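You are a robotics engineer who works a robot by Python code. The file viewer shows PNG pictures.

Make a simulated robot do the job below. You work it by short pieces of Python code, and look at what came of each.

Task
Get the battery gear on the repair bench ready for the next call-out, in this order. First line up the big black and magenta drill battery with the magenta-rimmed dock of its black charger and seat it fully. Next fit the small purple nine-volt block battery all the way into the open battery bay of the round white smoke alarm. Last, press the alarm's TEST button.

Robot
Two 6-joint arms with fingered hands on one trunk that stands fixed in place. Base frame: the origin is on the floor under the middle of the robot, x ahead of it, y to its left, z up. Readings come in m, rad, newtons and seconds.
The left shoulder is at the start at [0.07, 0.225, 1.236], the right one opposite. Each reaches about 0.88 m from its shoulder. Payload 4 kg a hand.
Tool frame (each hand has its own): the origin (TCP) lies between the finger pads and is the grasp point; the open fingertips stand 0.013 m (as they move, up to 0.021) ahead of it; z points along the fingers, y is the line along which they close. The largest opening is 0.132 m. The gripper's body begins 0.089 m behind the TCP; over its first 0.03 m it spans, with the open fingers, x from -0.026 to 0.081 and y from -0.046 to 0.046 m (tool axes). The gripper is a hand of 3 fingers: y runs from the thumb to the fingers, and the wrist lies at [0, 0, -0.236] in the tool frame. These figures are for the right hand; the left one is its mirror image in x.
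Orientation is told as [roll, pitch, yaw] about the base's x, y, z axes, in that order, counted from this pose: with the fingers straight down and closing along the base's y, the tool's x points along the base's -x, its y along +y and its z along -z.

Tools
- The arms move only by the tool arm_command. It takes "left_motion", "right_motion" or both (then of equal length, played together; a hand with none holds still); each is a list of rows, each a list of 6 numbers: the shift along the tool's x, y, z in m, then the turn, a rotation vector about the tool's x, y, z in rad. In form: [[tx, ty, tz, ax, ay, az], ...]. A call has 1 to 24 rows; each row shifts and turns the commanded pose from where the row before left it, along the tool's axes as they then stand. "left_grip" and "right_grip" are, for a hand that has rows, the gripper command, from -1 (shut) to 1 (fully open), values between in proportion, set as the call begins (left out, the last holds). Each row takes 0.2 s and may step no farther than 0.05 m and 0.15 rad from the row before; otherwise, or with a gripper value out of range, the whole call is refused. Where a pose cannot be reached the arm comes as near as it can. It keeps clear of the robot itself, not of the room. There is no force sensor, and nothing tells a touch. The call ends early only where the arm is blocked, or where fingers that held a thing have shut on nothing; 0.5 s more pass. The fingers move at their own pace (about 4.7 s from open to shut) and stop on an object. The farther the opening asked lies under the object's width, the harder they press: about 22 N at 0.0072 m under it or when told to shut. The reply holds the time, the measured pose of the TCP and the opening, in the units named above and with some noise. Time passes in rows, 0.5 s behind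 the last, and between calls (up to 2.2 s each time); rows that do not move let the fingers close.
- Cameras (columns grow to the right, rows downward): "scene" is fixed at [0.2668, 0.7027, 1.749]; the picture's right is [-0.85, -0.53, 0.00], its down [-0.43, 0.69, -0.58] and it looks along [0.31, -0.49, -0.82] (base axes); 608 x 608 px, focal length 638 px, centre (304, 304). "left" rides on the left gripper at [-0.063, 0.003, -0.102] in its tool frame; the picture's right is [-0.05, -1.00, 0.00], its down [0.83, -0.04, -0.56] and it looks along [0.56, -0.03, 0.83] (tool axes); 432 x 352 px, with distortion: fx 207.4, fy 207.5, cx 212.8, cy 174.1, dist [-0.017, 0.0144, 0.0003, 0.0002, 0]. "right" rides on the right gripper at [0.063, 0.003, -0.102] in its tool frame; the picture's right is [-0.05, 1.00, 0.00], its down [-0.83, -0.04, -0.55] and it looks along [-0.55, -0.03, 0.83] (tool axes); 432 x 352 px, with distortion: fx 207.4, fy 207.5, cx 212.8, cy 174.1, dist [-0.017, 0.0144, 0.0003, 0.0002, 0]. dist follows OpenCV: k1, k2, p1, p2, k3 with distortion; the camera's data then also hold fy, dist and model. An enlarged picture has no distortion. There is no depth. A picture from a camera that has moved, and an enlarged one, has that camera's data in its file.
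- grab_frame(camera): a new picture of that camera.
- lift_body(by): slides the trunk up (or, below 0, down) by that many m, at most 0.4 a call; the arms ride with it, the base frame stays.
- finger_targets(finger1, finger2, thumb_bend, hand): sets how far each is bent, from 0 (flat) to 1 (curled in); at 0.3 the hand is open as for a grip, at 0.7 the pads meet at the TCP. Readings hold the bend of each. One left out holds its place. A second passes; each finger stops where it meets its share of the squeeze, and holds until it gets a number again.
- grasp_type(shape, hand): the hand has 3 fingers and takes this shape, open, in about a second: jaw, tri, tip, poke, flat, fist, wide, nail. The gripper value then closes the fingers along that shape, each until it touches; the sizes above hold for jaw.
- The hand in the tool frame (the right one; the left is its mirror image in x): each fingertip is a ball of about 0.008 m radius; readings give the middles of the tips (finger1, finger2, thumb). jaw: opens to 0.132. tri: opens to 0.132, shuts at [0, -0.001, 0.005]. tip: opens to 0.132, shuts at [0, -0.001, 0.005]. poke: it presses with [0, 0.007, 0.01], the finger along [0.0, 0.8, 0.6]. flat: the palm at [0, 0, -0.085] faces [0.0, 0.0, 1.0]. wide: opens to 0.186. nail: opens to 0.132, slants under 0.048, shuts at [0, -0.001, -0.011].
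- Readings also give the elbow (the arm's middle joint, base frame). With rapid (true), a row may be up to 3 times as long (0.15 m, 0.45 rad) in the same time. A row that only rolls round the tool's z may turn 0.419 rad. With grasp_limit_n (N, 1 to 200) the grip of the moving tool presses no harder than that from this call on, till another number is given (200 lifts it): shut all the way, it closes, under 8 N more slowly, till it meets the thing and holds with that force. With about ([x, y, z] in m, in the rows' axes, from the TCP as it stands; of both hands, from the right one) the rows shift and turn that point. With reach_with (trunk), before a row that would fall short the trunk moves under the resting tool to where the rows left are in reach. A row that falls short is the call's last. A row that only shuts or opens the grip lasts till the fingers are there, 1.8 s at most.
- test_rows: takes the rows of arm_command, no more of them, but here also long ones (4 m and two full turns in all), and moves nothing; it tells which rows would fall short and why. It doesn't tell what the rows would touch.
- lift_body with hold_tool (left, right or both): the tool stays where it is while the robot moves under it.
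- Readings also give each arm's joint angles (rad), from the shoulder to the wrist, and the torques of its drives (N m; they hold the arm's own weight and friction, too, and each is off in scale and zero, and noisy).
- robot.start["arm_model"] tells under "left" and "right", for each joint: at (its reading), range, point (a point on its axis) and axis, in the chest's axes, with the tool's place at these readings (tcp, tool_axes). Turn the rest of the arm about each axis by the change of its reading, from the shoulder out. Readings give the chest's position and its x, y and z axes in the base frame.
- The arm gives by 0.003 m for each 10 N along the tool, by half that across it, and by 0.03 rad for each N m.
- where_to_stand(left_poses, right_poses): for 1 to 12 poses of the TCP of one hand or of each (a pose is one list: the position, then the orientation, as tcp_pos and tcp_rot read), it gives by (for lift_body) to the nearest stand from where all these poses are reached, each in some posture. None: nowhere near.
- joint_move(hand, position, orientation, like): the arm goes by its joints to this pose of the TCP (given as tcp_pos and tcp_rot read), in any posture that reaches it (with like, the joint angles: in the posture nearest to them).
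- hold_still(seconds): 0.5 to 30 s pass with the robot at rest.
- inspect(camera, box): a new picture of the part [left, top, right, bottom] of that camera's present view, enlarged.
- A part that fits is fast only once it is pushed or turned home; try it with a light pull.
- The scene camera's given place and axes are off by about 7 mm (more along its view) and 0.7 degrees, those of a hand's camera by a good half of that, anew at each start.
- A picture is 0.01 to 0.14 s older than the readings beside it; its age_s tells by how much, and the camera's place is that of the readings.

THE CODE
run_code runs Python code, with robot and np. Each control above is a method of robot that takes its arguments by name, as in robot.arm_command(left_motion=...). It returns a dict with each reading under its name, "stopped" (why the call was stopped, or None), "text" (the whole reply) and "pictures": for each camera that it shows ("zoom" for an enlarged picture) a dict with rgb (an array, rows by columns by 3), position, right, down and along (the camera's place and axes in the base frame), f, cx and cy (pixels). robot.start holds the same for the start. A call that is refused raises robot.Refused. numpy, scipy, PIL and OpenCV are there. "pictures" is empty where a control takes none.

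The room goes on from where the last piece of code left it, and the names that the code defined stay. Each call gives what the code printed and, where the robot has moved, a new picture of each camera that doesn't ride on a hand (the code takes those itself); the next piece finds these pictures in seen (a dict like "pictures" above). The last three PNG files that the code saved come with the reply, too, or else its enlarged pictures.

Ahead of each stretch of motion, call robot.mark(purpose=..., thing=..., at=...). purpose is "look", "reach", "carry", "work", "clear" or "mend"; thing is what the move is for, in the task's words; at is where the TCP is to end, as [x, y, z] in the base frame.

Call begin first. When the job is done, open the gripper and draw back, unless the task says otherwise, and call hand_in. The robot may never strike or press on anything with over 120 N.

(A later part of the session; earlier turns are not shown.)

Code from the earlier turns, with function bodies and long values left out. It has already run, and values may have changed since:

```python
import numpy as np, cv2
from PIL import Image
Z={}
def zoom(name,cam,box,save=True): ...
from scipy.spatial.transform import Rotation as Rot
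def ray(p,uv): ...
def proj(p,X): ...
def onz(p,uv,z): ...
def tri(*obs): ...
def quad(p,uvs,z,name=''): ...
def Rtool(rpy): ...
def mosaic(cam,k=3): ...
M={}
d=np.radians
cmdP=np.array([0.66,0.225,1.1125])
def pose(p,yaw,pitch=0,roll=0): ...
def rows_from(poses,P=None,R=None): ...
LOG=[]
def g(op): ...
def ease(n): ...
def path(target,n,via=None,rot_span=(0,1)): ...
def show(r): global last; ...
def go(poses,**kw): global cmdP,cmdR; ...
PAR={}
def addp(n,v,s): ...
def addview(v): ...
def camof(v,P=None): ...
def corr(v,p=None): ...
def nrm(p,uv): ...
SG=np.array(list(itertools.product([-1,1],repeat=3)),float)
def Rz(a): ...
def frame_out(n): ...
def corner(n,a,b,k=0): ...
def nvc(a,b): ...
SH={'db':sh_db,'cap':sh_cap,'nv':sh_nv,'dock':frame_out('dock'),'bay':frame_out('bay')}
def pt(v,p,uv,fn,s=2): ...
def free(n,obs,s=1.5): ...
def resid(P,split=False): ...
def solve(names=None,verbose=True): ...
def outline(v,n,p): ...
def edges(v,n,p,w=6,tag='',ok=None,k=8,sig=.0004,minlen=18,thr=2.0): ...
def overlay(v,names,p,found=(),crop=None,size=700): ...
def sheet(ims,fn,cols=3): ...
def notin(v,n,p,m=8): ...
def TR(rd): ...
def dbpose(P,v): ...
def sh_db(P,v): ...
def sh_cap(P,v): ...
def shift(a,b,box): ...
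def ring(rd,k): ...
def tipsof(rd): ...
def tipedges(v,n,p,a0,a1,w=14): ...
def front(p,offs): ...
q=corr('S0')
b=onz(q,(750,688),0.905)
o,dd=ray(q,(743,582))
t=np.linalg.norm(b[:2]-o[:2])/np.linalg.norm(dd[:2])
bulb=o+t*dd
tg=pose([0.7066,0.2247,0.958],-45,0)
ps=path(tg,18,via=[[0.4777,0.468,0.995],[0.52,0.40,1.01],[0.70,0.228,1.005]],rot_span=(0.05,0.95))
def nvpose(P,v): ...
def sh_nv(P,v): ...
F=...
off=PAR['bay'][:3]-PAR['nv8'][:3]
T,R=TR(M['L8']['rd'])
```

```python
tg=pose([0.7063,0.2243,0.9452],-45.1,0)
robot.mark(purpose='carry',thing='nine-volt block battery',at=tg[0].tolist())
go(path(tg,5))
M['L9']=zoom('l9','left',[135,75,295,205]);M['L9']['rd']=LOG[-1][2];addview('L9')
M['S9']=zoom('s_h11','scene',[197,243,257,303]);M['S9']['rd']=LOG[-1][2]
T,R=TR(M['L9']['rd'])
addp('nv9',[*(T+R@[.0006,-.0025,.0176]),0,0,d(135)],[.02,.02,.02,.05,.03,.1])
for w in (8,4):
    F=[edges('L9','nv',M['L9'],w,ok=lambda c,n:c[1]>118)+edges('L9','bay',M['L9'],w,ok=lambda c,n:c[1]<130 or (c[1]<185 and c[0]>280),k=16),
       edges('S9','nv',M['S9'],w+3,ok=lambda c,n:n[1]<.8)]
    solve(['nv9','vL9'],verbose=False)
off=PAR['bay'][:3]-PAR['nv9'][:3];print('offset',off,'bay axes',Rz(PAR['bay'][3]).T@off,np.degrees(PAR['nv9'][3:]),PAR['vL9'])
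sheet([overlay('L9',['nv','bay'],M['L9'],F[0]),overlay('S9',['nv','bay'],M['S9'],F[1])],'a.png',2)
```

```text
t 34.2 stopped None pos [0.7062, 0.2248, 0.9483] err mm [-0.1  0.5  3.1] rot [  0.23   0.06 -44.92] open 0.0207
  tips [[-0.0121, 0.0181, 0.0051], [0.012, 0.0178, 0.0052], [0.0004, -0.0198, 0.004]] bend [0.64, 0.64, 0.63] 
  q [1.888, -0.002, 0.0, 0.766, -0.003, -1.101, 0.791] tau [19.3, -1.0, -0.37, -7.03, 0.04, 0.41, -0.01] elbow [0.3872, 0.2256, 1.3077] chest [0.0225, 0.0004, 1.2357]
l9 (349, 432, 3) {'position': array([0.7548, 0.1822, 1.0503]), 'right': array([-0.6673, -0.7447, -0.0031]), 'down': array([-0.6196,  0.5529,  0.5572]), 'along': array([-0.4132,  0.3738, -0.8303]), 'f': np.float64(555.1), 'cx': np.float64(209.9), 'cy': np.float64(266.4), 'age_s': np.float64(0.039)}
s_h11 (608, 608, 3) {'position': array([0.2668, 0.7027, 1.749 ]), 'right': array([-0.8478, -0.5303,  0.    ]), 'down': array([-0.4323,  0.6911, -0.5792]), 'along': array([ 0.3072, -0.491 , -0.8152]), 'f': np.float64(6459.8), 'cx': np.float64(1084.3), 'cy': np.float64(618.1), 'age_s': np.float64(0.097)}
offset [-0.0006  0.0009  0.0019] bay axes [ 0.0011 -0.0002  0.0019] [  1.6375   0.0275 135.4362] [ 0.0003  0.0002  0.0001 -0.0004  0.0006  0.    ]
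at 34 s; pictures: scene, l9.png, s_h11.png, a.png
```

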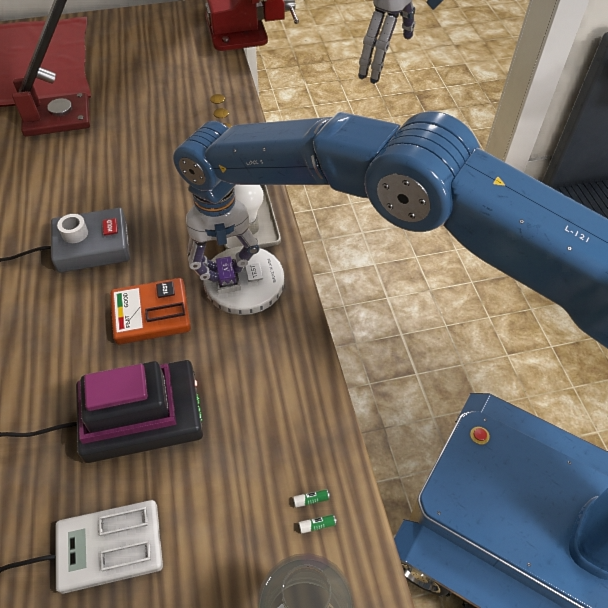

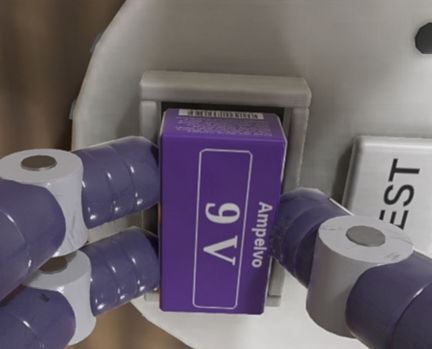

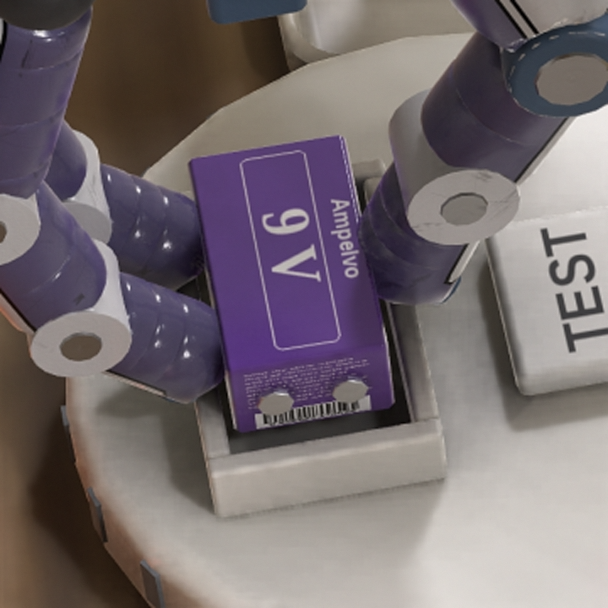

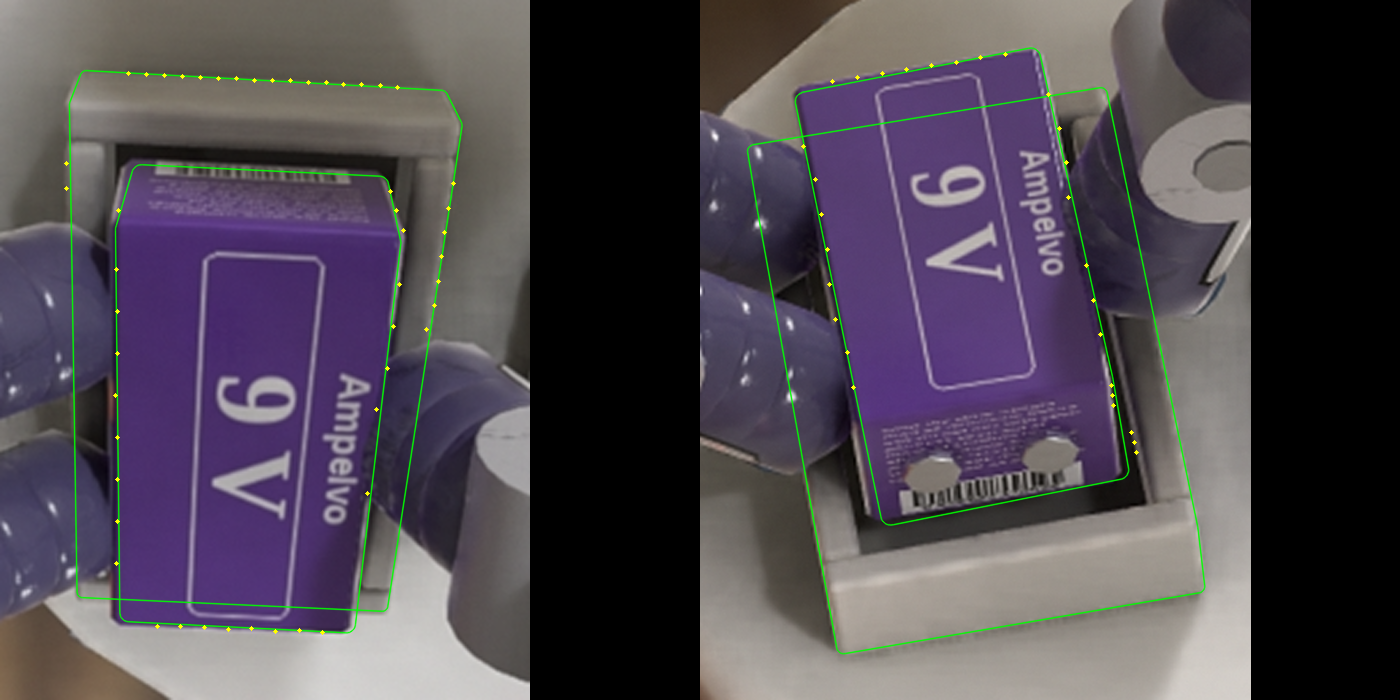

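```python
tg=pose([0.7063,0.2245,0.9432],-45.1,0)
robot.mark(purpose='carry',thing='nine-volt block battery',at=[0.7063,0.2245,0.947])
go([tg],left_grip=-1,grasp_limit_n=4)
go([pose([0.7063,0.2245,0.944],-45.1,0)],left_grip=g(0.034))
M['L10']=zoom('l10','left',[135,75,295,205]);M['L10']['rd']=LOG[-1][2];addview('L10')
M['S10']=zoom('s_h12','scene',[197,243,267,313]);M['S10']['rd']=LOG[-1][2]
```

```text
t 34.8 stopped None pos [0.708, 0.2249, 0.9472] err mm [1.7 0.4 4. ] rot [  0.34  -0.11 -44.86] open 0.0217
  tips [[-0.0121, 0.0181, 0.0051], [0.012, 0.0178, 0.0052], [-0.0013, -0.0197, 0.0035]] bend [0.64, 0.64, 0.63] 
  q [1.883, -0.002, 0.0, 0.759, -0.003, -1.101, 0.792] tau [18.21, -1.85, -0.31, -5.76, 0.15, 0.6, 0.01] elbow [0.3847, 0.2246, 1.3079] chest [0.0218, -0.0002, 1.2356]
t 36.0 stopped None pos [0.7074, 0.2251, 0.9445] err mm [1.1 0.6 0.5] rot [  0.11   0.17 -44.92] open 0.0349
  tips [[-0.012, 0.0256, 0.006], [0.0119, 0.0262, 0.0045], [0.0, -0.0272, 0.0038]] bend [0.59, 0.59, 0.6] 
  q [1.881, 0.0, 0.0, 0.763, -0.002, -1.103, 0.789] tau [20.79, -0.77, -0.51, -7.53, 0.01, 0.08, -0.04] elbow [0.3856, 0.2244, 1.3039] chest [0.0242, -0.001, 1.2361]
l10 (349, 432, 3) {'position': array([0.7541, 0.1836, 1.0461]), 'right': array([-0.6674, -0.7447,  0.0018]), 'down': array([-0.6177,  0.5548,  0.5573]), 'along': array([-0.416 ,  0.371 , -0.8303]), 'f': np.float64(555.1), 'cx': np.float64(209.9), 'cy': np.float64(266.4), 'age_s': np.float64(0.03)}
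s_h12 (608, 608, 3) {'position': array([0.2668, 0.7027, 1.749 ]), 'right': array([-0.8478, -0.5303,  0.    ]), 'down': array([-0.4323,  0.6911, -0.5792]), 'along': array([ 0.3072, -0.491 , -0.8152]), 'f': np.float64(5536.9), 'cx': np.float64(929.4), 'cy': np.float64(529.8), 'age_s': np.float64(0.089)}
at 36 s; pictures: scene, l10.png, s_h12.png
```

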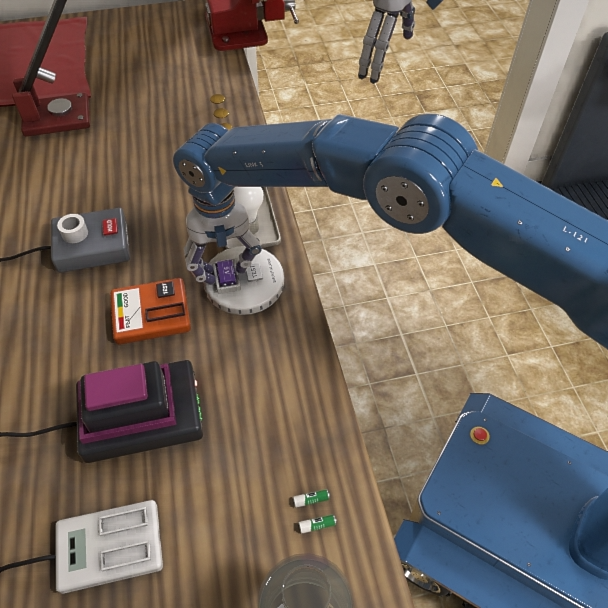

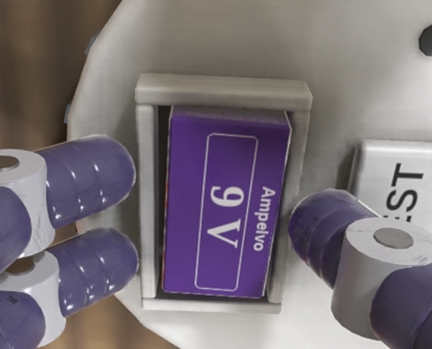

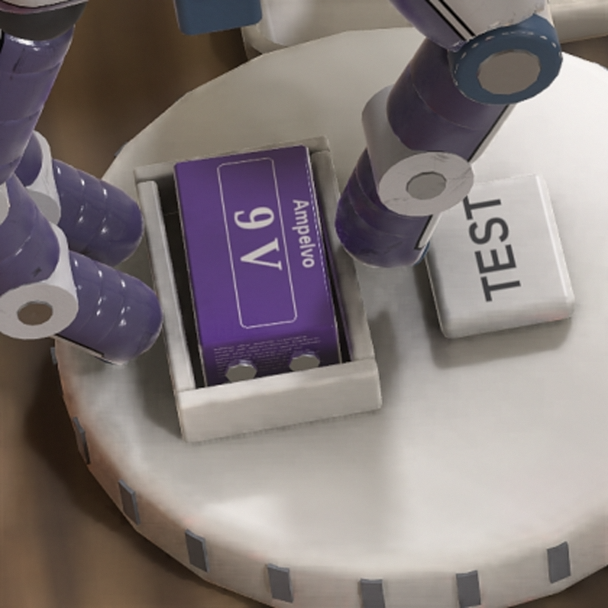

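```python
addp('nv10',[.7045,.2235,.9225,0,0,d(133.5)],[.02,.02,.02,.05,.05,.1])
for w in (7,4):
    F=[edges('L10','nv',M['L10'],w,ok=lambda c,n:c[1]>122)+edges('L10','bay',M['L10'],w,k=8),
       edges('S10','nv',M['S10'],w+3,ok=lambda c,n:n[1]<.8 and c[1]<350)]
    solve(['nv10','vL10'],verbose=False)
off=PAR['bay'][:3]-PAR['nv10'][:3];print(PAR['nv10'],'offset',off,'bay axes',Rz(PAR['bay'][3]).T@off,np.degrees(PAR['nv10'][3:]),PAR['vL10'])
sheet([overlay('L10',['nv','bay'],M['L10'],F[0]),overlay('S10',['nv','bay'],M['S10'],F[1])],'a.png',2)
tg=pose([0.7005,0.2185,0.968],-35,0)
robot.mark(purpose='reach',thing='nine-volt block battery',at=tg[0].tolist())
go(path(tg,5,via=[[0.7063,0.2245,0.965]],rot_span=(0.3,1)))
r=robot.grasp_type(shape='poke',hand='left');show(r)
M['L11']=mosaic('left',2);M['L11']['rd']=LOG[-1][2]
Image.fromarray(M['L11']['rgb']).save('b.png')
zoom('s_h13','scene',[175,205,285,315]);Z['s_h13']['rd']=LOG[-1][2]
print(tipsof(last))
```

```text
[ 0.7059  0.2239  0.9233 -0.0427 -0.0184  2.3268] offset [-0.0007  0.0006  0.0103] bay axes [0.0009 0.0001 0.0103] [ -2.4471  -1.0554 133.3143] [ 0.0006 -0.0006 -0.0001  0.0009  0.001   0.0002]
t 37.7 stopped None pos [0.7003, 0.2195, 0.9684] err mm [-0.2  1.   0.4] rot [  0.     0.   -34.95] open 0.034
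  tips [[-0.0119, 0.0247, 0.0048], [0.0117, 0.0246, 0.0051], [0.0, -0.0272, 0.0038]] bend [0.6, 0.6, 0.6] 
  q [1.965, -0.01, 0.0, 0.855, 0.005, -1.091, 0.969] tau [21.16, -1.44, -0.37, -7.19, 0.08, 0.15, 0.01] elbow [0.3813, 0.2208, 1.3331] chest [0.0242, -0.0009, 1.2361]
t 39.3 stopped None pos [0.7002, 0.2193, 0.9682] err mm [-0.3  0.8  0.2] rot [ -0.11   0.11 -34.95] open 0.0
  tips [[-0.0114, 0.0154, -0.0188], [0.012, 0.0161, -0.0187], [0.0, 0.0237, -0.015]] bend [0.73, 0.73, 1.0] 
  q [1.965, -0.01, 0.0, 0.855, 0.005, -1.093, 0.969] tau [21.1, -0.88, -0.29, -7.46, -0.01, 0.09, -0.04] elbow [0.3813, 0.2208, 1.3331] chest [0.0243, -0.0009, 1.2361]
pos spread [0. 0. 0.] (698, 859, 3)
s_h13 (608, 608, 3) {'position': array([0.2668, 0.7027, 1.749 ]), 'right': array([-0.8478, -0.5303,  0.    ]), 'down': array([-0.4323,  0.6911, -0.5792]), 'along': array([ 0.3072, -0.491 , -0.8152]), 'f': np.float64(3523.5), 'cx': np.float64(713.0), 'cy': np.float64(547.2), 'age_s': np.float64(0.086)}
[[0.7184 0.2254 0.9869]
 [0.6996 0.2394 0.9869]
 [0.7138 0.2387 0.9832]]
at 39 s; pictures: scene, a.png, b.png, s_h13.png
```

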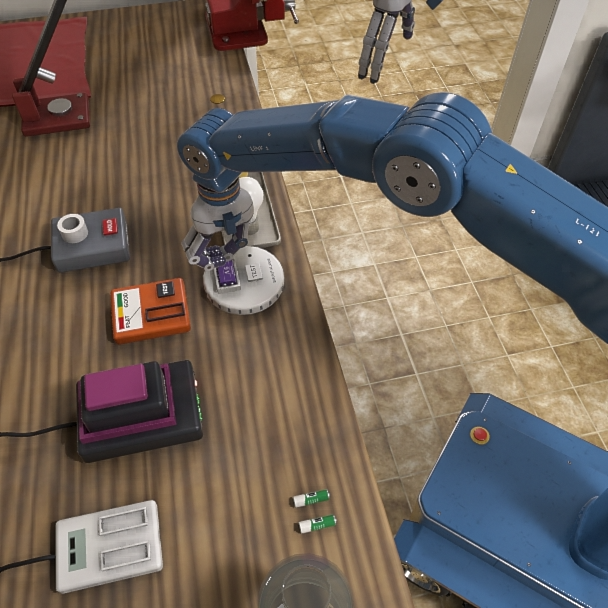

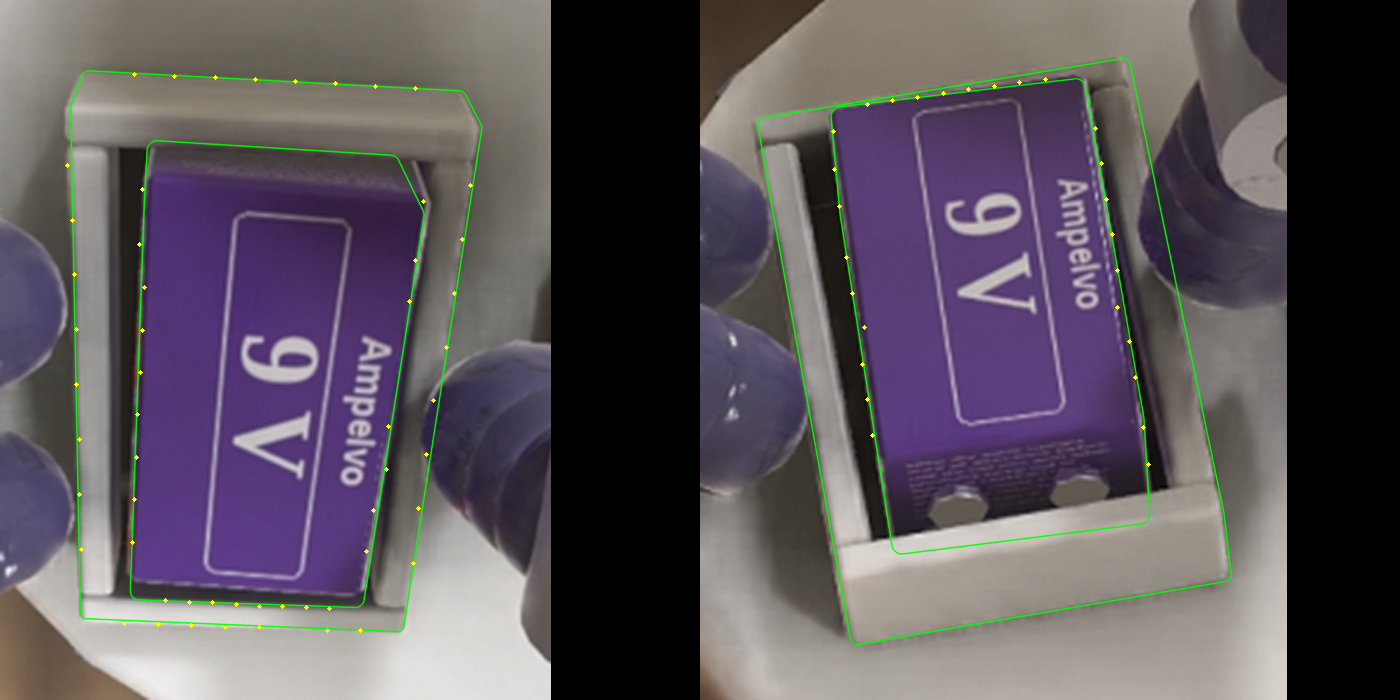

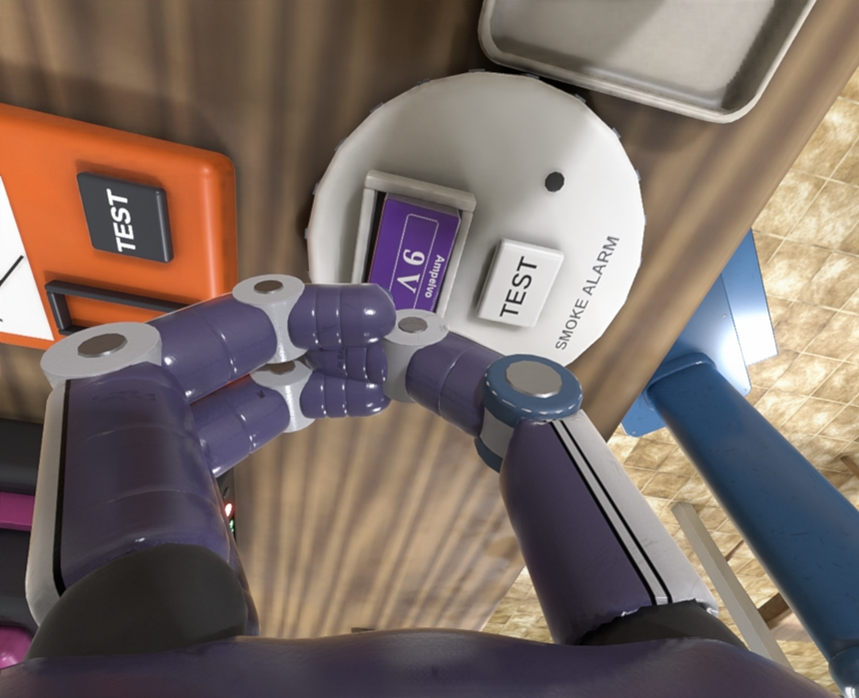

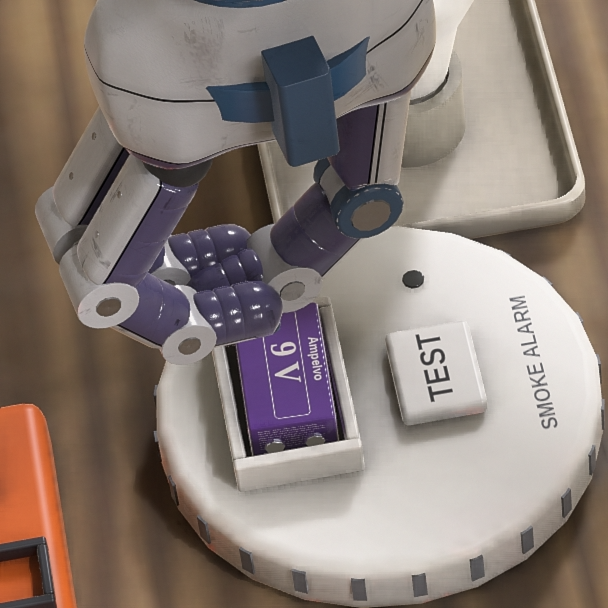

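```python
print(r['text'])
tg=pose([0.7040,0.2225,0.965],-30,0)
robot.mark(purpose='reach',thing='nine-volt block battery',at=tg[0].tolist())
r=go([tg],left_grip=1,grasp_limit_n=200)
print(r['left_shape'],tipsof(last))
zoom('s_h14','scene',[175,205,285,315]);zoom('l14','left',[100,50,330,240]);
```

```text
time: 39.3
left_tcp_pos: [0.7002, 0.2193, 0.9682]
left_tcp_rot: [-0.002, 0.002, -0.61]
left_opening: 0.0
left_shape: poke
left_bend: [0.73, 0.73, 1.0]
left_fingertips: [[-0.0114, 0.0154, -0.0188], [0.012, 0.0161, -0.0187], [0.0, 0.0237, -0.015]]
left_joint angles: [1.965, -0.01, 0.0, 0.855, 0.005, -1.093, 0.969]
left_joint torques: [21.1, -0.88, -0.29, -7.46, -0.01, 0.09, -0.04]
left_elbow: [0.3813, 0.2208, 1.3331]
right_tcp_pos: [0.6596, -0.2257, 1.1136]
right_tcp_rot: [0.0, 0.001, 0.0]
right_opening: 0.1318
right_shape: jaw
right_bend: [0.3, 0.3, 0.3]
right_fingertips: [[0.0123, 0.0732, 0.0048], [-0.0124, 0.0741, 0.0052], [-0.0002, -0.0749, 0.0042]]
right_joint angles: [2.332, 0.0, 0.0, 1.096, 0.0, -1.22, -1.571]
right_joint torques: [19.87, -0.54, -2.11, -6.73, -0.17, -0.22, -0.25]
right_elbow: [0.323, -0.2237, 1.4366]
trunk travel left (down, up): [-0.769, 0.071]
chest position: [0.0243, -0.0009, 1.2361]
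chest axes: [[0.9998, 0.0, -0.0193], [0.0, 1.0, 0.0], [0.0193, 0.0, 0.9998]]
t 40.1 stopped None pos [0.7032, 0.2235, 0.9653] err mm [-0.8  1.   0.3] rot [  0.06   0.11 -30.08] open 0.0
  tips [[-0.0121, 0.0173, -0.0202], [0.0113, 0.0164, -0.0197], [-0.0005, 0.0248, -0.0181]] bend [0.73, 0.73, 1.0] 
  q [1.939, -0.002, 0.0, 0.812, 0.0, -1.112, 1.051] tau [21.16, -1.46, -0.47, -7.87, 0.02, 0.03, 0.0] elbow [0.3848, 0.2252, 1.325] chest [0.0241, -0.001, 1.2361]
poke [[0.7224 0.2324 0.9855]
 [0.7017 0.2433 0.985 ]
 [0.7161 0.2447 0.9834]]
s_h14 (608, 608, 3) {'position': array([0.2668, 0.7027, 1.749 ]), 'right': array([-0.8478, -0.5303,  0.    ]), 'down': array([-0.4323,  0.6911, -0.5792]), 'along': array([ 0.3072, -0.491 , -0.8152]), 'f': np.float64(3523.5), 'cx': np.float64(713.0), 'cy': np.float64(547.2), 'age_s': np.float64(0.073)}
l14 (349, 432, 3) {'position': array([0.7601, 0.1947, 1.0662]), 'right': array([-0.4535, -0.8913, -0.0005]), 'down': array([-0.7388,  0.3757,  0.5594]), 'along': array([-0.4984,  0.2541, -0.8289]), 'f': np.float64(379.5), 'cx': np.float64(212.0), 'cy': np.float64(228.3), 'age_s': np.float64(0.048)}
at 40 s; pictures: scene, s_h14.png, l14.png
```

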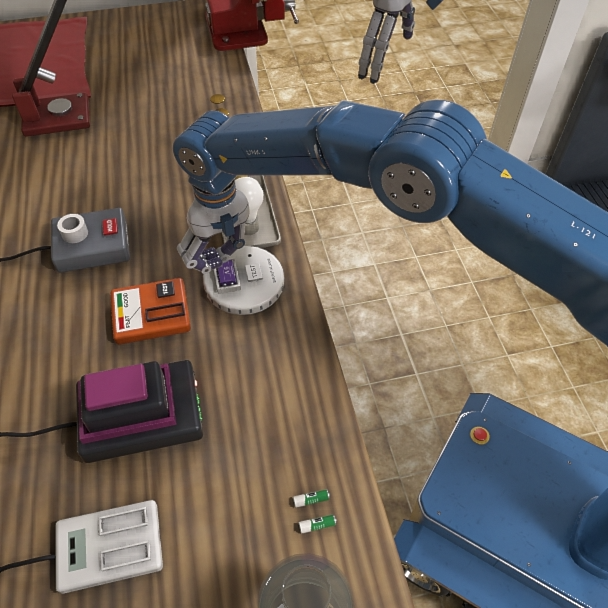

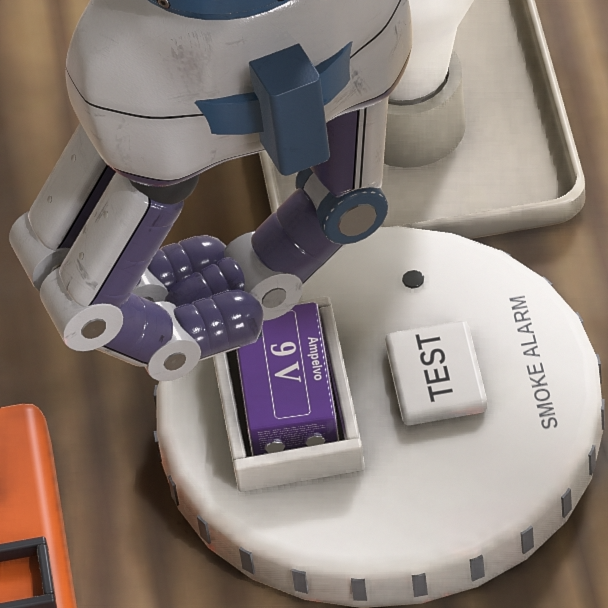

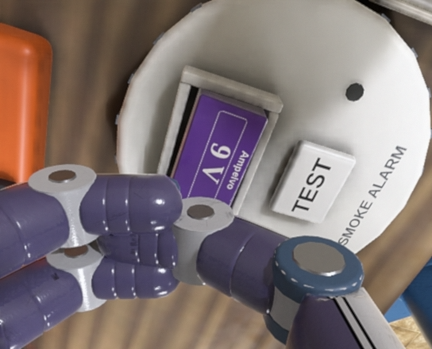

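```python
robot.mark(purpose='mend',thing='nine-volt block battery',at=cmdP.tolist())
r=robot.finger_targets(finger1=0.69,finger2=0.69,thumb_bend=0.69,hand='left');show(r)
print(r['left_shape'],tipsof(last))
zoom('s_h15','scene',[175,205,285,315]);zoom('l15','left',[100,50,330,240]);Z['l15']['rd']=Z['s_h15']['rd']=LOG[-1][2]
```

```text
t 41.4 stopped None pos [0.7037, 0.2231, 0.9655] err mm [-0.3  0.6  0.5] rot [  0.06   0.11 -30.08] open 0.0
  tips [[-0.0126, -0.0032, -0.0129], [0.012, -0.0034, -0.0134], [0.0002, 0.0055, -0.0096]] bend [0.8, 0.8, 0.76] 
  q [1.939, -0.003, 0.0, 0.812, 0.0, -1.112, 1.051] tau [21.12, -0.84, -0.37, -7.51, 0.03, 0.03, -0.02] elbow [0.3781, 0.224, 1.3245] chest [0.0243, -0.0009, 1.2361]
fingers [[0.713  0.214  0.9784]
 [0.6916 0.2261 0.9789]
 [0.7063 0.2279 0.9751]]
s_h15 (608, 608, 3) {'position': array([0.2668, 0.7027, 1.749 ]), 'right': array([-0.8478, -0.5303,  0.    ]), 'down': array([-0.4323,  0.6911, -0.5792]), 'along': array([ 0.3072, -0.491 , -0.8152]), 'f': np.float64(3523.5), 'cx': np.float64(713.0), 'cy': np.float64(547.2), 'age_s': np.float64(0.046)}
l15 (349, 432, 3) {'position': array([0.7604, 0.1942, 1.0663]), 'right': array([-0.4544, -0.8908, -0.0009]), 'down': array([-0.7388,  0.3764,  0.559 ]), 'along': array([-0.4976,  0.2547, -0.8292]), 'f': np.float64(379.5), 'cx': np.float64(212.0), 'cy': np.float64(228.3), 'age_s': np.float64(0.02)}
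at 41 s; pictures: scene, s_h15.png, l15.png
```

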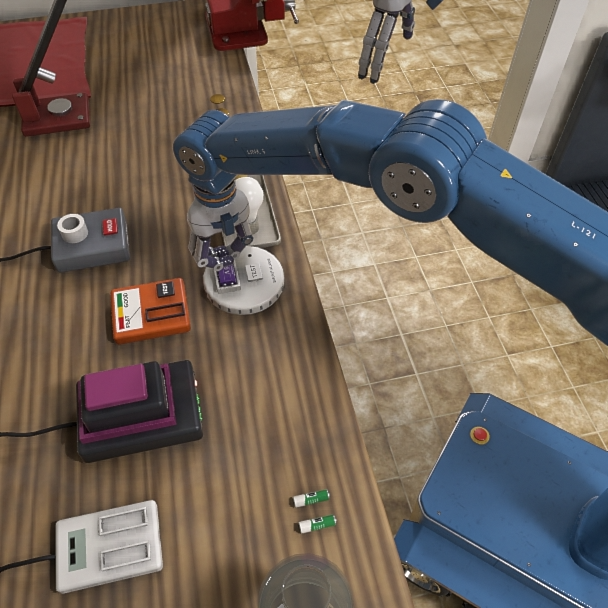

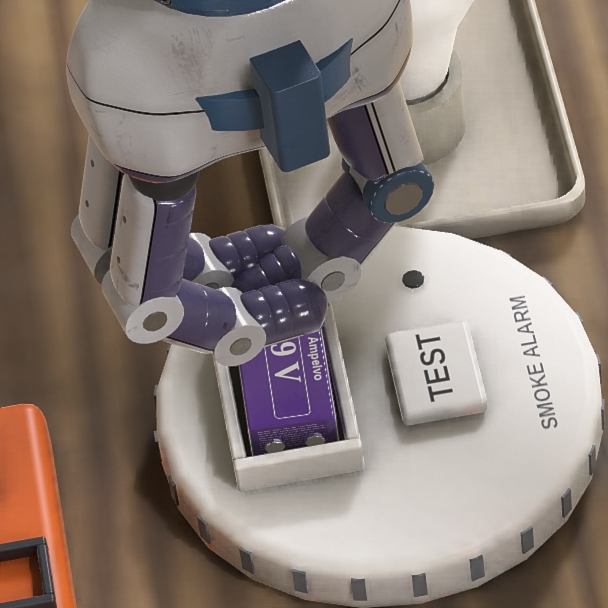

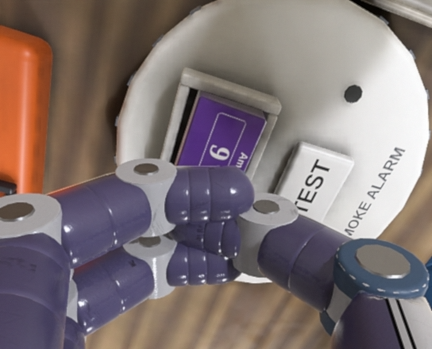

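```python
robot.mark(purpose='mend',thing='nine-volt block battery',at=cmdP.tolist())
r=robot.grasp_type(shape='jaw',hand='left');show(r)
if r['left_opening']>0.12:
    r=robot.grasp_type(shape='poke',hand='left');show(r)
print(r['left_shape'],tipsof(last))
zoom('s_h16','scene',[175,205,285,315]);zoom('l16','left',[100,50,330,240]);Z['l16']['rd']=Z['s_h16']['rd']=LOG[-1][2]
```

```text
t 42.3 stopped None pos [0.7037, 0.2231, 0.9654] err mm [-0.3  0.6  0.4] rot [  0.06   0.11 -30.08] open 0.1317
  tips [[-0.0118, 0.0717, 0.0058], [0.0122, 0.0719, 0.0079], [0.0006, -0.0735, 0.005]] bend [0.31, 0.31, 0.26] 
  q [1.939, -0.003, 0.0, 0.812, 0.0, -1.112, 1.051] tau [21.5, -1.04, -0.3, -7.51, 0.0, 0.03, -0.02] elbow [0.3781, 0.224, 1.3245] chest [0.0244, -0.0009, 1.2361]
t 43.9 stopped None pos [0.7037, 0.2231, 0.9655] err mm [-0.3  0.6  0.5] rot [  0.06   0.11 -30.08] open 0.0
  tips [[-0.0118, 0.0159, -0.0185], [0.0118, 0.0153, -0.0189], [0.0, 0.0259, -0.0155]] bend [0.73, 0.73, 1.0] 
  q [1.939, -0.003, 0.0, 0.812, 0.0, -1.112, 1.051] tau [21.21, -1.04, -0.44, -7.58, -0.02, 0.06, 0.0] elbow [0.3781, 0.224, 1.3245] chest [0.0243, -0.0009, 1.2361]
poke [[0.7219 0.2309 0.984 ]
 [0.7012 0.2422 0.9844]
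 [0.7167 0.2455 0.981 ]]
s_h16 (608, 608, 3) {'position': array([0.2668, 0.7027, 1.749 ]), 'right': array([-0.8478, -0.5303,  0.    ]), 'down': array([-0.4323,  0.6911, -0.5792]), 'along': array([ 0.3072, -0.491 , -0.8152]), 'f': np.float64(3523.5), 'cx': np.float64(713.0), 'cy': np.float64(547.2), 'age_s': np.float64(0.09)}
l16 (349, 432, 3) {'position': array([0.7604, 0.1943, 1.0663]), 'right': array([-0.4544, -0.8908, -0.0009]), 'down': array([-0.7389,  0.3763,  0.5589]), 'along': array([-0.4976,  0.2547, -0.8293]), 'f': np.float64(379.5), 'cx': np.float64(212.0), 'cy': np.float64(228.3), 'age_s': np.float64(0.031)}
at 44 s; pictures: scene, s_h16.png, l16.png
```

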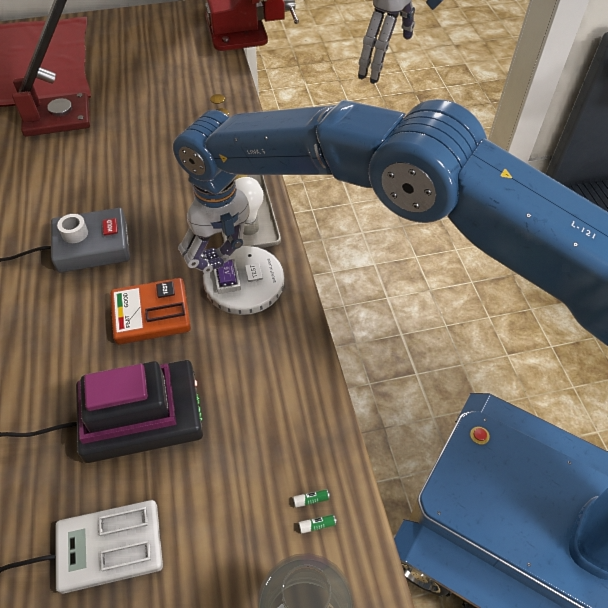

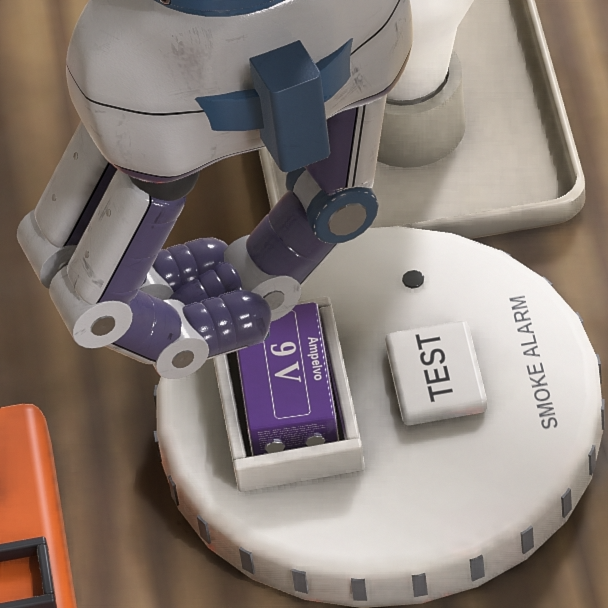

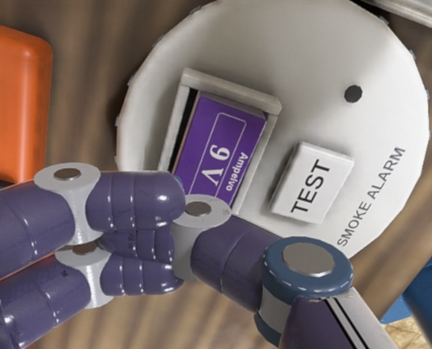

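```python
robot.mark(purpose='mend',thing='nine-volt block battery',at=cmdP.tolist())
r=robot.finger_targets(finger1=0.4,finger2=0.4,thumb_bend=0.58,hand='left');show(r)
print(r['left_shape'],tipsof(last))
M['S17']=zoom('s_h17','scene',[197,243,267,313]);M['L17']=zoom('l17','left',[150,65,300,187]);Z['l17']['rd']=Z['s_h17']['rd']=LOG[-1][2];addview('L17')
addp('nv17',[.7052,.2232,.9225,0,0,d(133.3)],[.02,.02,.02,.02,.02,.1])
for w in (4,3):
    F=[edges('L17','nv',M['L17'],w,ok=lambda c,n:n[1]>-.8)+edges('L17','bay',M['L17'],w,k=8),
       edges('S17','nv',M['S17'],w+2,ok=lambda c,n:n[1]<.8 and c[1]<330)]
    solve(['nv17','vL17'],verbose=False)
off=PAR['bay'][:3]-PAR['nv17'][:3];print(PAR['nv17'],'offset',off,'bay axes',Rz(PAR['bay'][3]).T@off,np.degrees(PAR['nv17'][3:]),PAR['vL17'])
sheet([overlay('L17',['nv','bay'],M['L17'],F[0]),overlay('S17',['nv','bay'],M['S17'],F[1])],'a.png',2)
```

```text
t 45.2 stopped None pos [0.7037, 0.2231, 0.9654] err mm [-0.3  0.6  0.4] rot [  0.06   0.11 -30.08] open 0.0
  tips [[-0.0121, 0.0146, -0.0156], [0.012, 0.014, -0.0154], [0.0005, 0.0188, -0.0174]] bend [0.72, 0.73, 0.92] 
  q [1.939, -0.003, 0.0, 0.812, 0.0, -1.112, 1.051] tau [21.13, -0.99, -0.56, -7.59, -0.01, 0.04, -0.02] elbow [0.3781, 0.224, 1.3245] chest [0.0244, -0.0009, 1.2361]
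fingers [[0.7215 0.2296 0.981 ]
 [0.7004 0.2412 0.9808]
 [0.7127 0.2396 0.9828]]
s_h17 (608, 608, 3) {'position': array([0.2668, 0.7027, 1.749 ]), 'right': array([-0.8478, -0.5303,  0.    ]), 'down': array([-0.4323,  0.6911, -0.5792]), 'along': array([ 0.3072, -0.491 , -0.8152]), 'f': np.float64(5536.9), 'cx': np.float64(929.4), 'cy': np.float64(529.8), 'age_s': np.float64(0.062)}
l17 (349, 432, 3) {'position': array([0.7604, 0.1943, 1.0662]), 'right': array([-0.4544, -0.8908, -0.0008]), 'down': array([-0.7388,  0.3764,  0.559 ]), 'along': array([-0.4977,  0.2546, -0.8292]), 'f': np.float64(591.1), 'cx': np.float64(181.0), 'cy': np.float64(312.4), 'age_s': np.float64(0.037)}
[ 0.7055  0.2236  0.9226 -0.0084 -0.0173  2.3178] offset [-0.0003  0.0008  0.0109] bay axes [ 0.0008 -0.0003  0.0109] [ -0.4822  -0.9904 132.802 ] [ 0.0003  0.0001  0.     -0.0001  0.0003  0.0004]
at 45 s; pictures: scene, s_h17.png, l17.png, a.png
```

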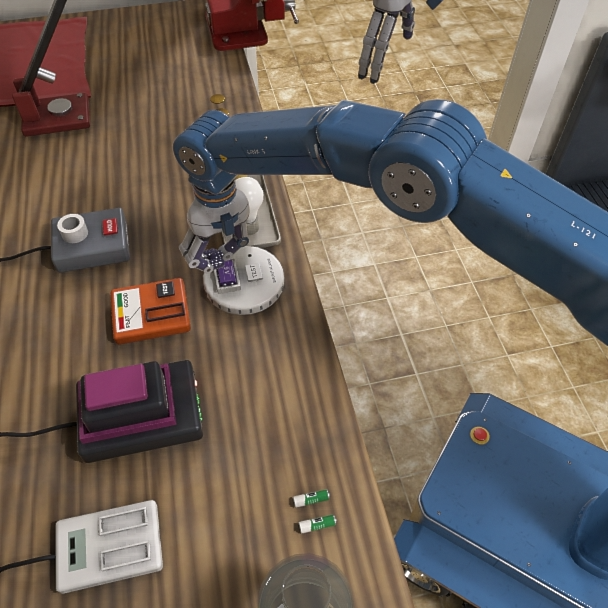

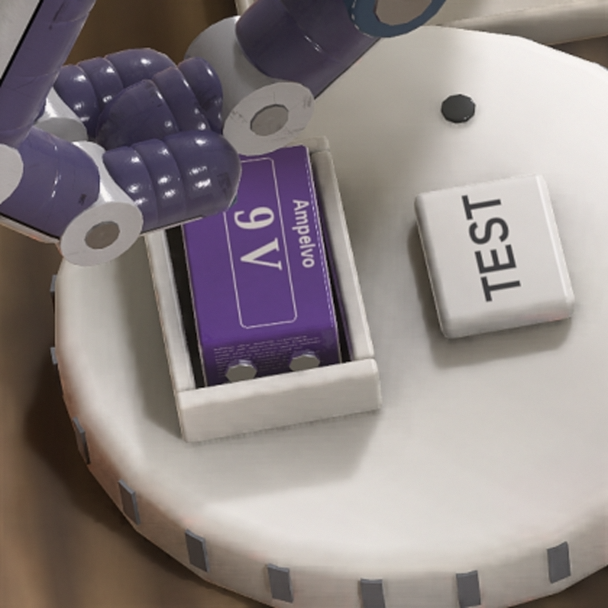

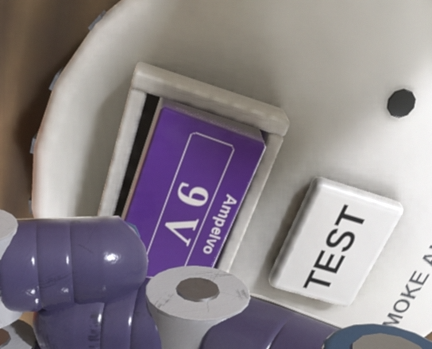

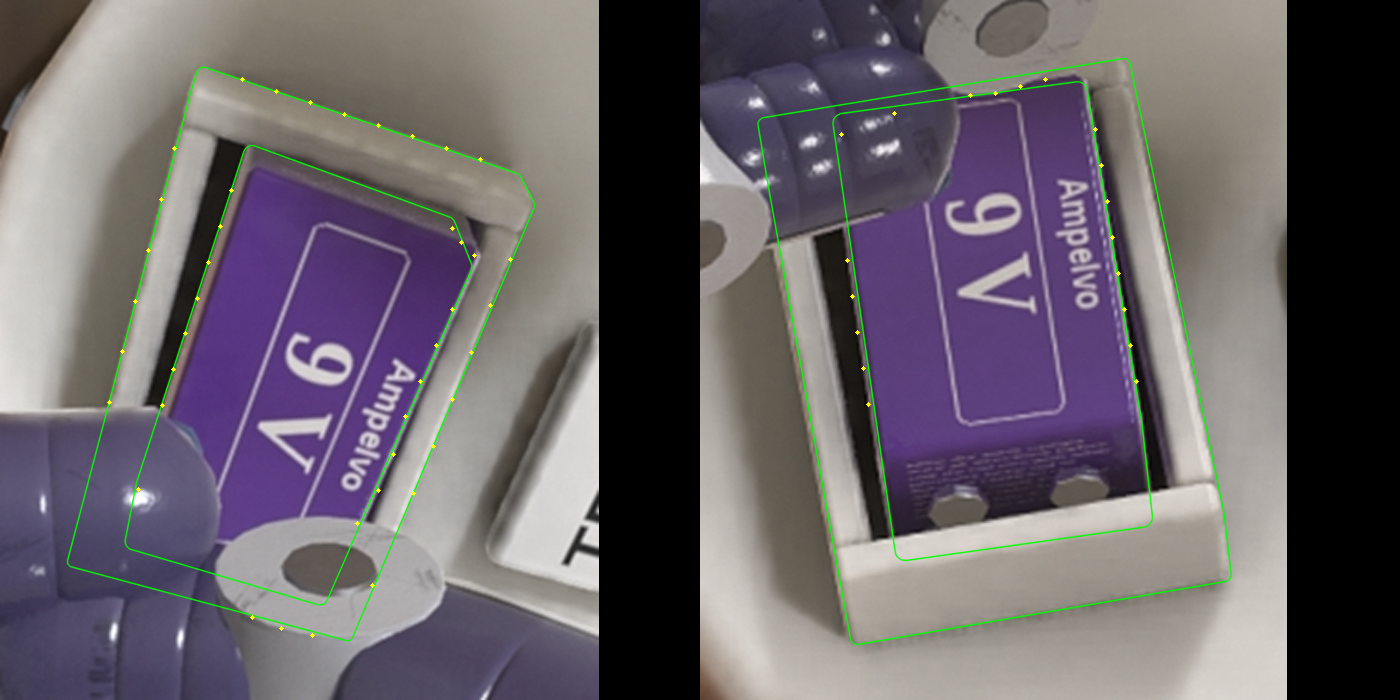

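```python
robot.mark(purpose='mend',thing='nine-volt block battery',at=cmdP.tolist())
r=robot.grasp_type(shape='jaw',hand='left');show(r)
assert r['left_opening']>0.12
th=np.array([0,-0.042,0.004])
def tpose(p,yaw,roll=9):
    R=Rtool(np.radians([roll,0,yaw]));return np.array(p)-R@th,R
tg=tpose([0.7052,0.2232,0.961],-10)
robot.mark(purpose='reach',thing='nine-volt block battery',at=tg[0].tolist())
ps=path(tg,8)
print(robot.test_rows(left_motion=rows_from(ps+[tpose([0.7052,0.2232,0.94],-10),tpose([0.673,0.192,0.95],0),tpose([0.673,0.192,0.928],0)]))['text'])
go(ps,left_grip=g(0.066))
print(tipsof(last))
zoom('s_h18','scene',[165,210,285,330]);zoom('l18','left',[100,50,330,240]);Z['l18']['rd']=Z['s_h18']['rd']=LOG[-1][2]
```

```text
t 46.1 stopped None pos [0.7037, 0.2231, 0.9654] err mm [-0.3  0.6  0.4] rot [  0.06   0.11 -30.08] open 0.1249
  tips [[-0.0124, 0.0722, 0.0064], [0.0119, 0.0713, 0.0058], [-0.0005, -0.0718, 0.0062]] bend [0.31, 0.32, 0.33] 
  q [1.939, -0.003, 0.0, 0.812, 0.0, -1.112, 1.051] tau [21.05, -0.91, -0.31, -7.41, 0.01, 0.01, -0.03] elbow [0.3781, 0.224, 1.3245] chest [0.0243, -0.0009, 1.2361]
every row is in reach
left fingertips at the last pose, as now bent (base frame): [[0.684, 0.306, 0.944], [0.66, 0.306, 0.944], [0.673, 0.161, 0.922]]
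t 48.3 stopped None pos [0.7111, 0.2632, 0.9722] err mm [-1.2 -0.2  0.7] rot [ 8.88  0.23 -9.91] open 0.0649
  tips [[-0.0116, 0.0402, 0.005], [0.0118, 0.0403, 0.0054], [-0.0003, -0.0423, 0.0042]] bend [0.51, 0.51, 0.5] 
  q [1.939, 0.003, 0.0, 0.799, -0.175, -1.101, 1.47] tau [21.45, -1.49, -0.53, -7.45, -0.12, 0.08, 0.01] elbow [0.3814, 0.2263, 1.324] chest [0.0243, -0.001, 1.2361]
[[0.7295 0.3011 0.9734]
 [0.7065 0.3053 0.9731]
 [0.7043 0.2226 0.9615]]
s_h18 (608, 608, 3) {'position': array([0.2668, 0.7027, 1.749 ]), 'right': array([-0.8478, -0.5303,  0.    ]), 'down': array([-0.4323,  0.6911, -0.5792]), 'along': array([ 0.3072, -0.491 , -0.8152]), 'f': np.float64(3229.9), 'cx': np.float64(704.3), 'cy': np.float64(476.3), 'age_s': np.float64(0.079)}
l18 (349, 432, 3) {'position': array([0.7722, 0.2399, 1.0733]), 'right': array([-0.1212, -0.9806, -0.1544]), 'down': array([-0.8381,  0.0178,  0.5452]), 'along': array([-0.5319,  0.1954, -0.824 ]), 'f': np.float64(379.5), 'cx': np.float64(212.0), 'cy': np.float64(228.3), 'age_s': np.float64(0.02)}
at 48 s; pictures: scene, s_h18.png, l18.png
```

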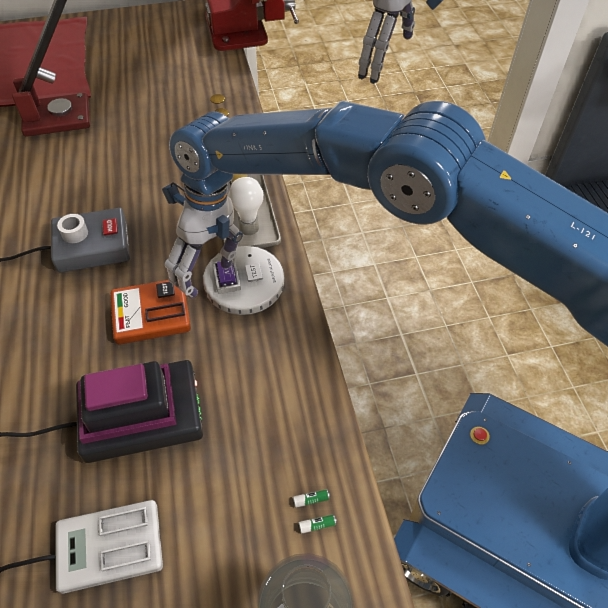

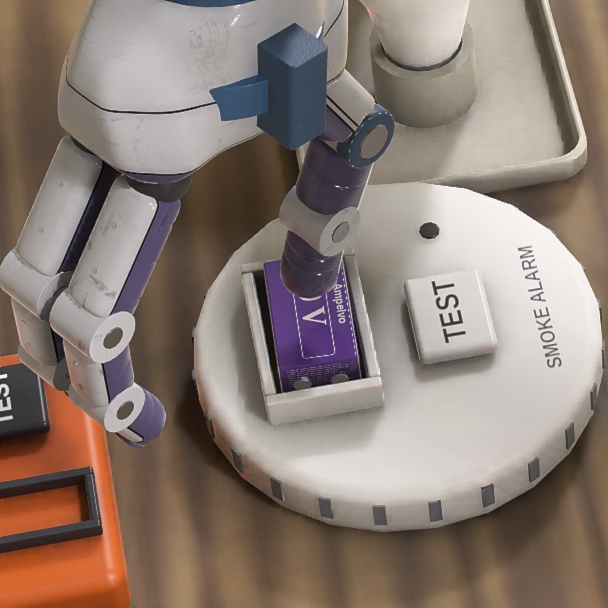

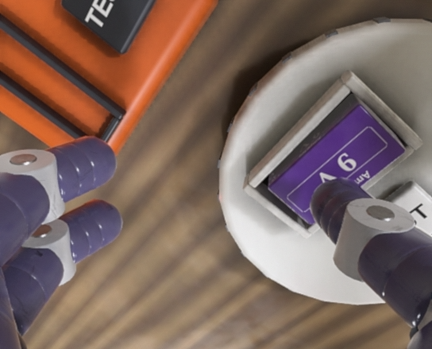

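```python
tg=tpose([0.7055,0.2232,0.9395],-10)
robot.mark(purpose='work',thing='nine-volt block battery',at=tpose([0.7055,0.2232,0.9485],-10)[0].tolist())
go(path(tg,6))
print(tipsof(last))
zoom('s_h19','scene',[165,210,285,330]);zoom('l19','left',[100,50,330,240]);
print('battery px',shift(Z['s_h18'],Z['s_h19'],[275,362,362,386]),'alarm px',shift(Z['s_h18'],Z['s_h19'],[400,240,560,380]))
```

```text
t 49.7 stopped None pos [0.7135, 0.2625, 0.9591] err mm [ 0.9 -0.9  9.1] rot [  8.25   0.17 -10.14] open 0.0643
  tips [[-0.0116, 0.0402, 0.005], [0.0118, 0.0403, 0.0054], [-0.0002, -0.0406, 0.0038]] bend [0.5, 0.5, 0.5] 
  q [1.892, 0.007, 0.0, 0.754, -0.162, -1.103, 1.459] tau [13.84, -0.56, -0.44, -4.08, -0.12, 1.19, 0.12] elbow [0.3843, 0.2308, 1.3092] chest [0.0206, -0.0003, 1.2357]
[[0.7321 0.3003 0.9599]
 [0.709  0.3046 0.9596]
 [0.7067 0.2235 0.9495]]
s_h19 (608, 608, 3) {'position': array([0.2668, 0.7027, 1.749 ]), 'right': array([-0.8478, -0.5303,  0.    ]), 'down': array([-0.4323,  0.6911, -0.5792]), 'along': array([ 0.3072, -0.491 , -0.8152]), 'f': np.float64(3229.9), 'cx': np.float64(704.3), 'cy': np.float64(476.3), 'age_s': np.float64(0.065)}
l19 (349, 432, 3) {'position': array([0.7723, 0.2397, 1.0587]), 'right': array([-0.1239, -0.9815, -0.1457]), 'down': array([-0.8376,  0.0247,  0.5457]), 'along': array([-0.532 ,  0.1896, -0.8252]), 'f': np.float64(379.5), 'cx': np.float64(212.0), 'cy': np.float64(228.3), 'age_s': np.float64(0.04)}
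battery px (array([-1.2476, -0.4104]), 0.972) alarm px (array([-0.7103, -0.2169]), 0.998)
at 50 s; pictures: scene, s_h19.png, l19.png
```

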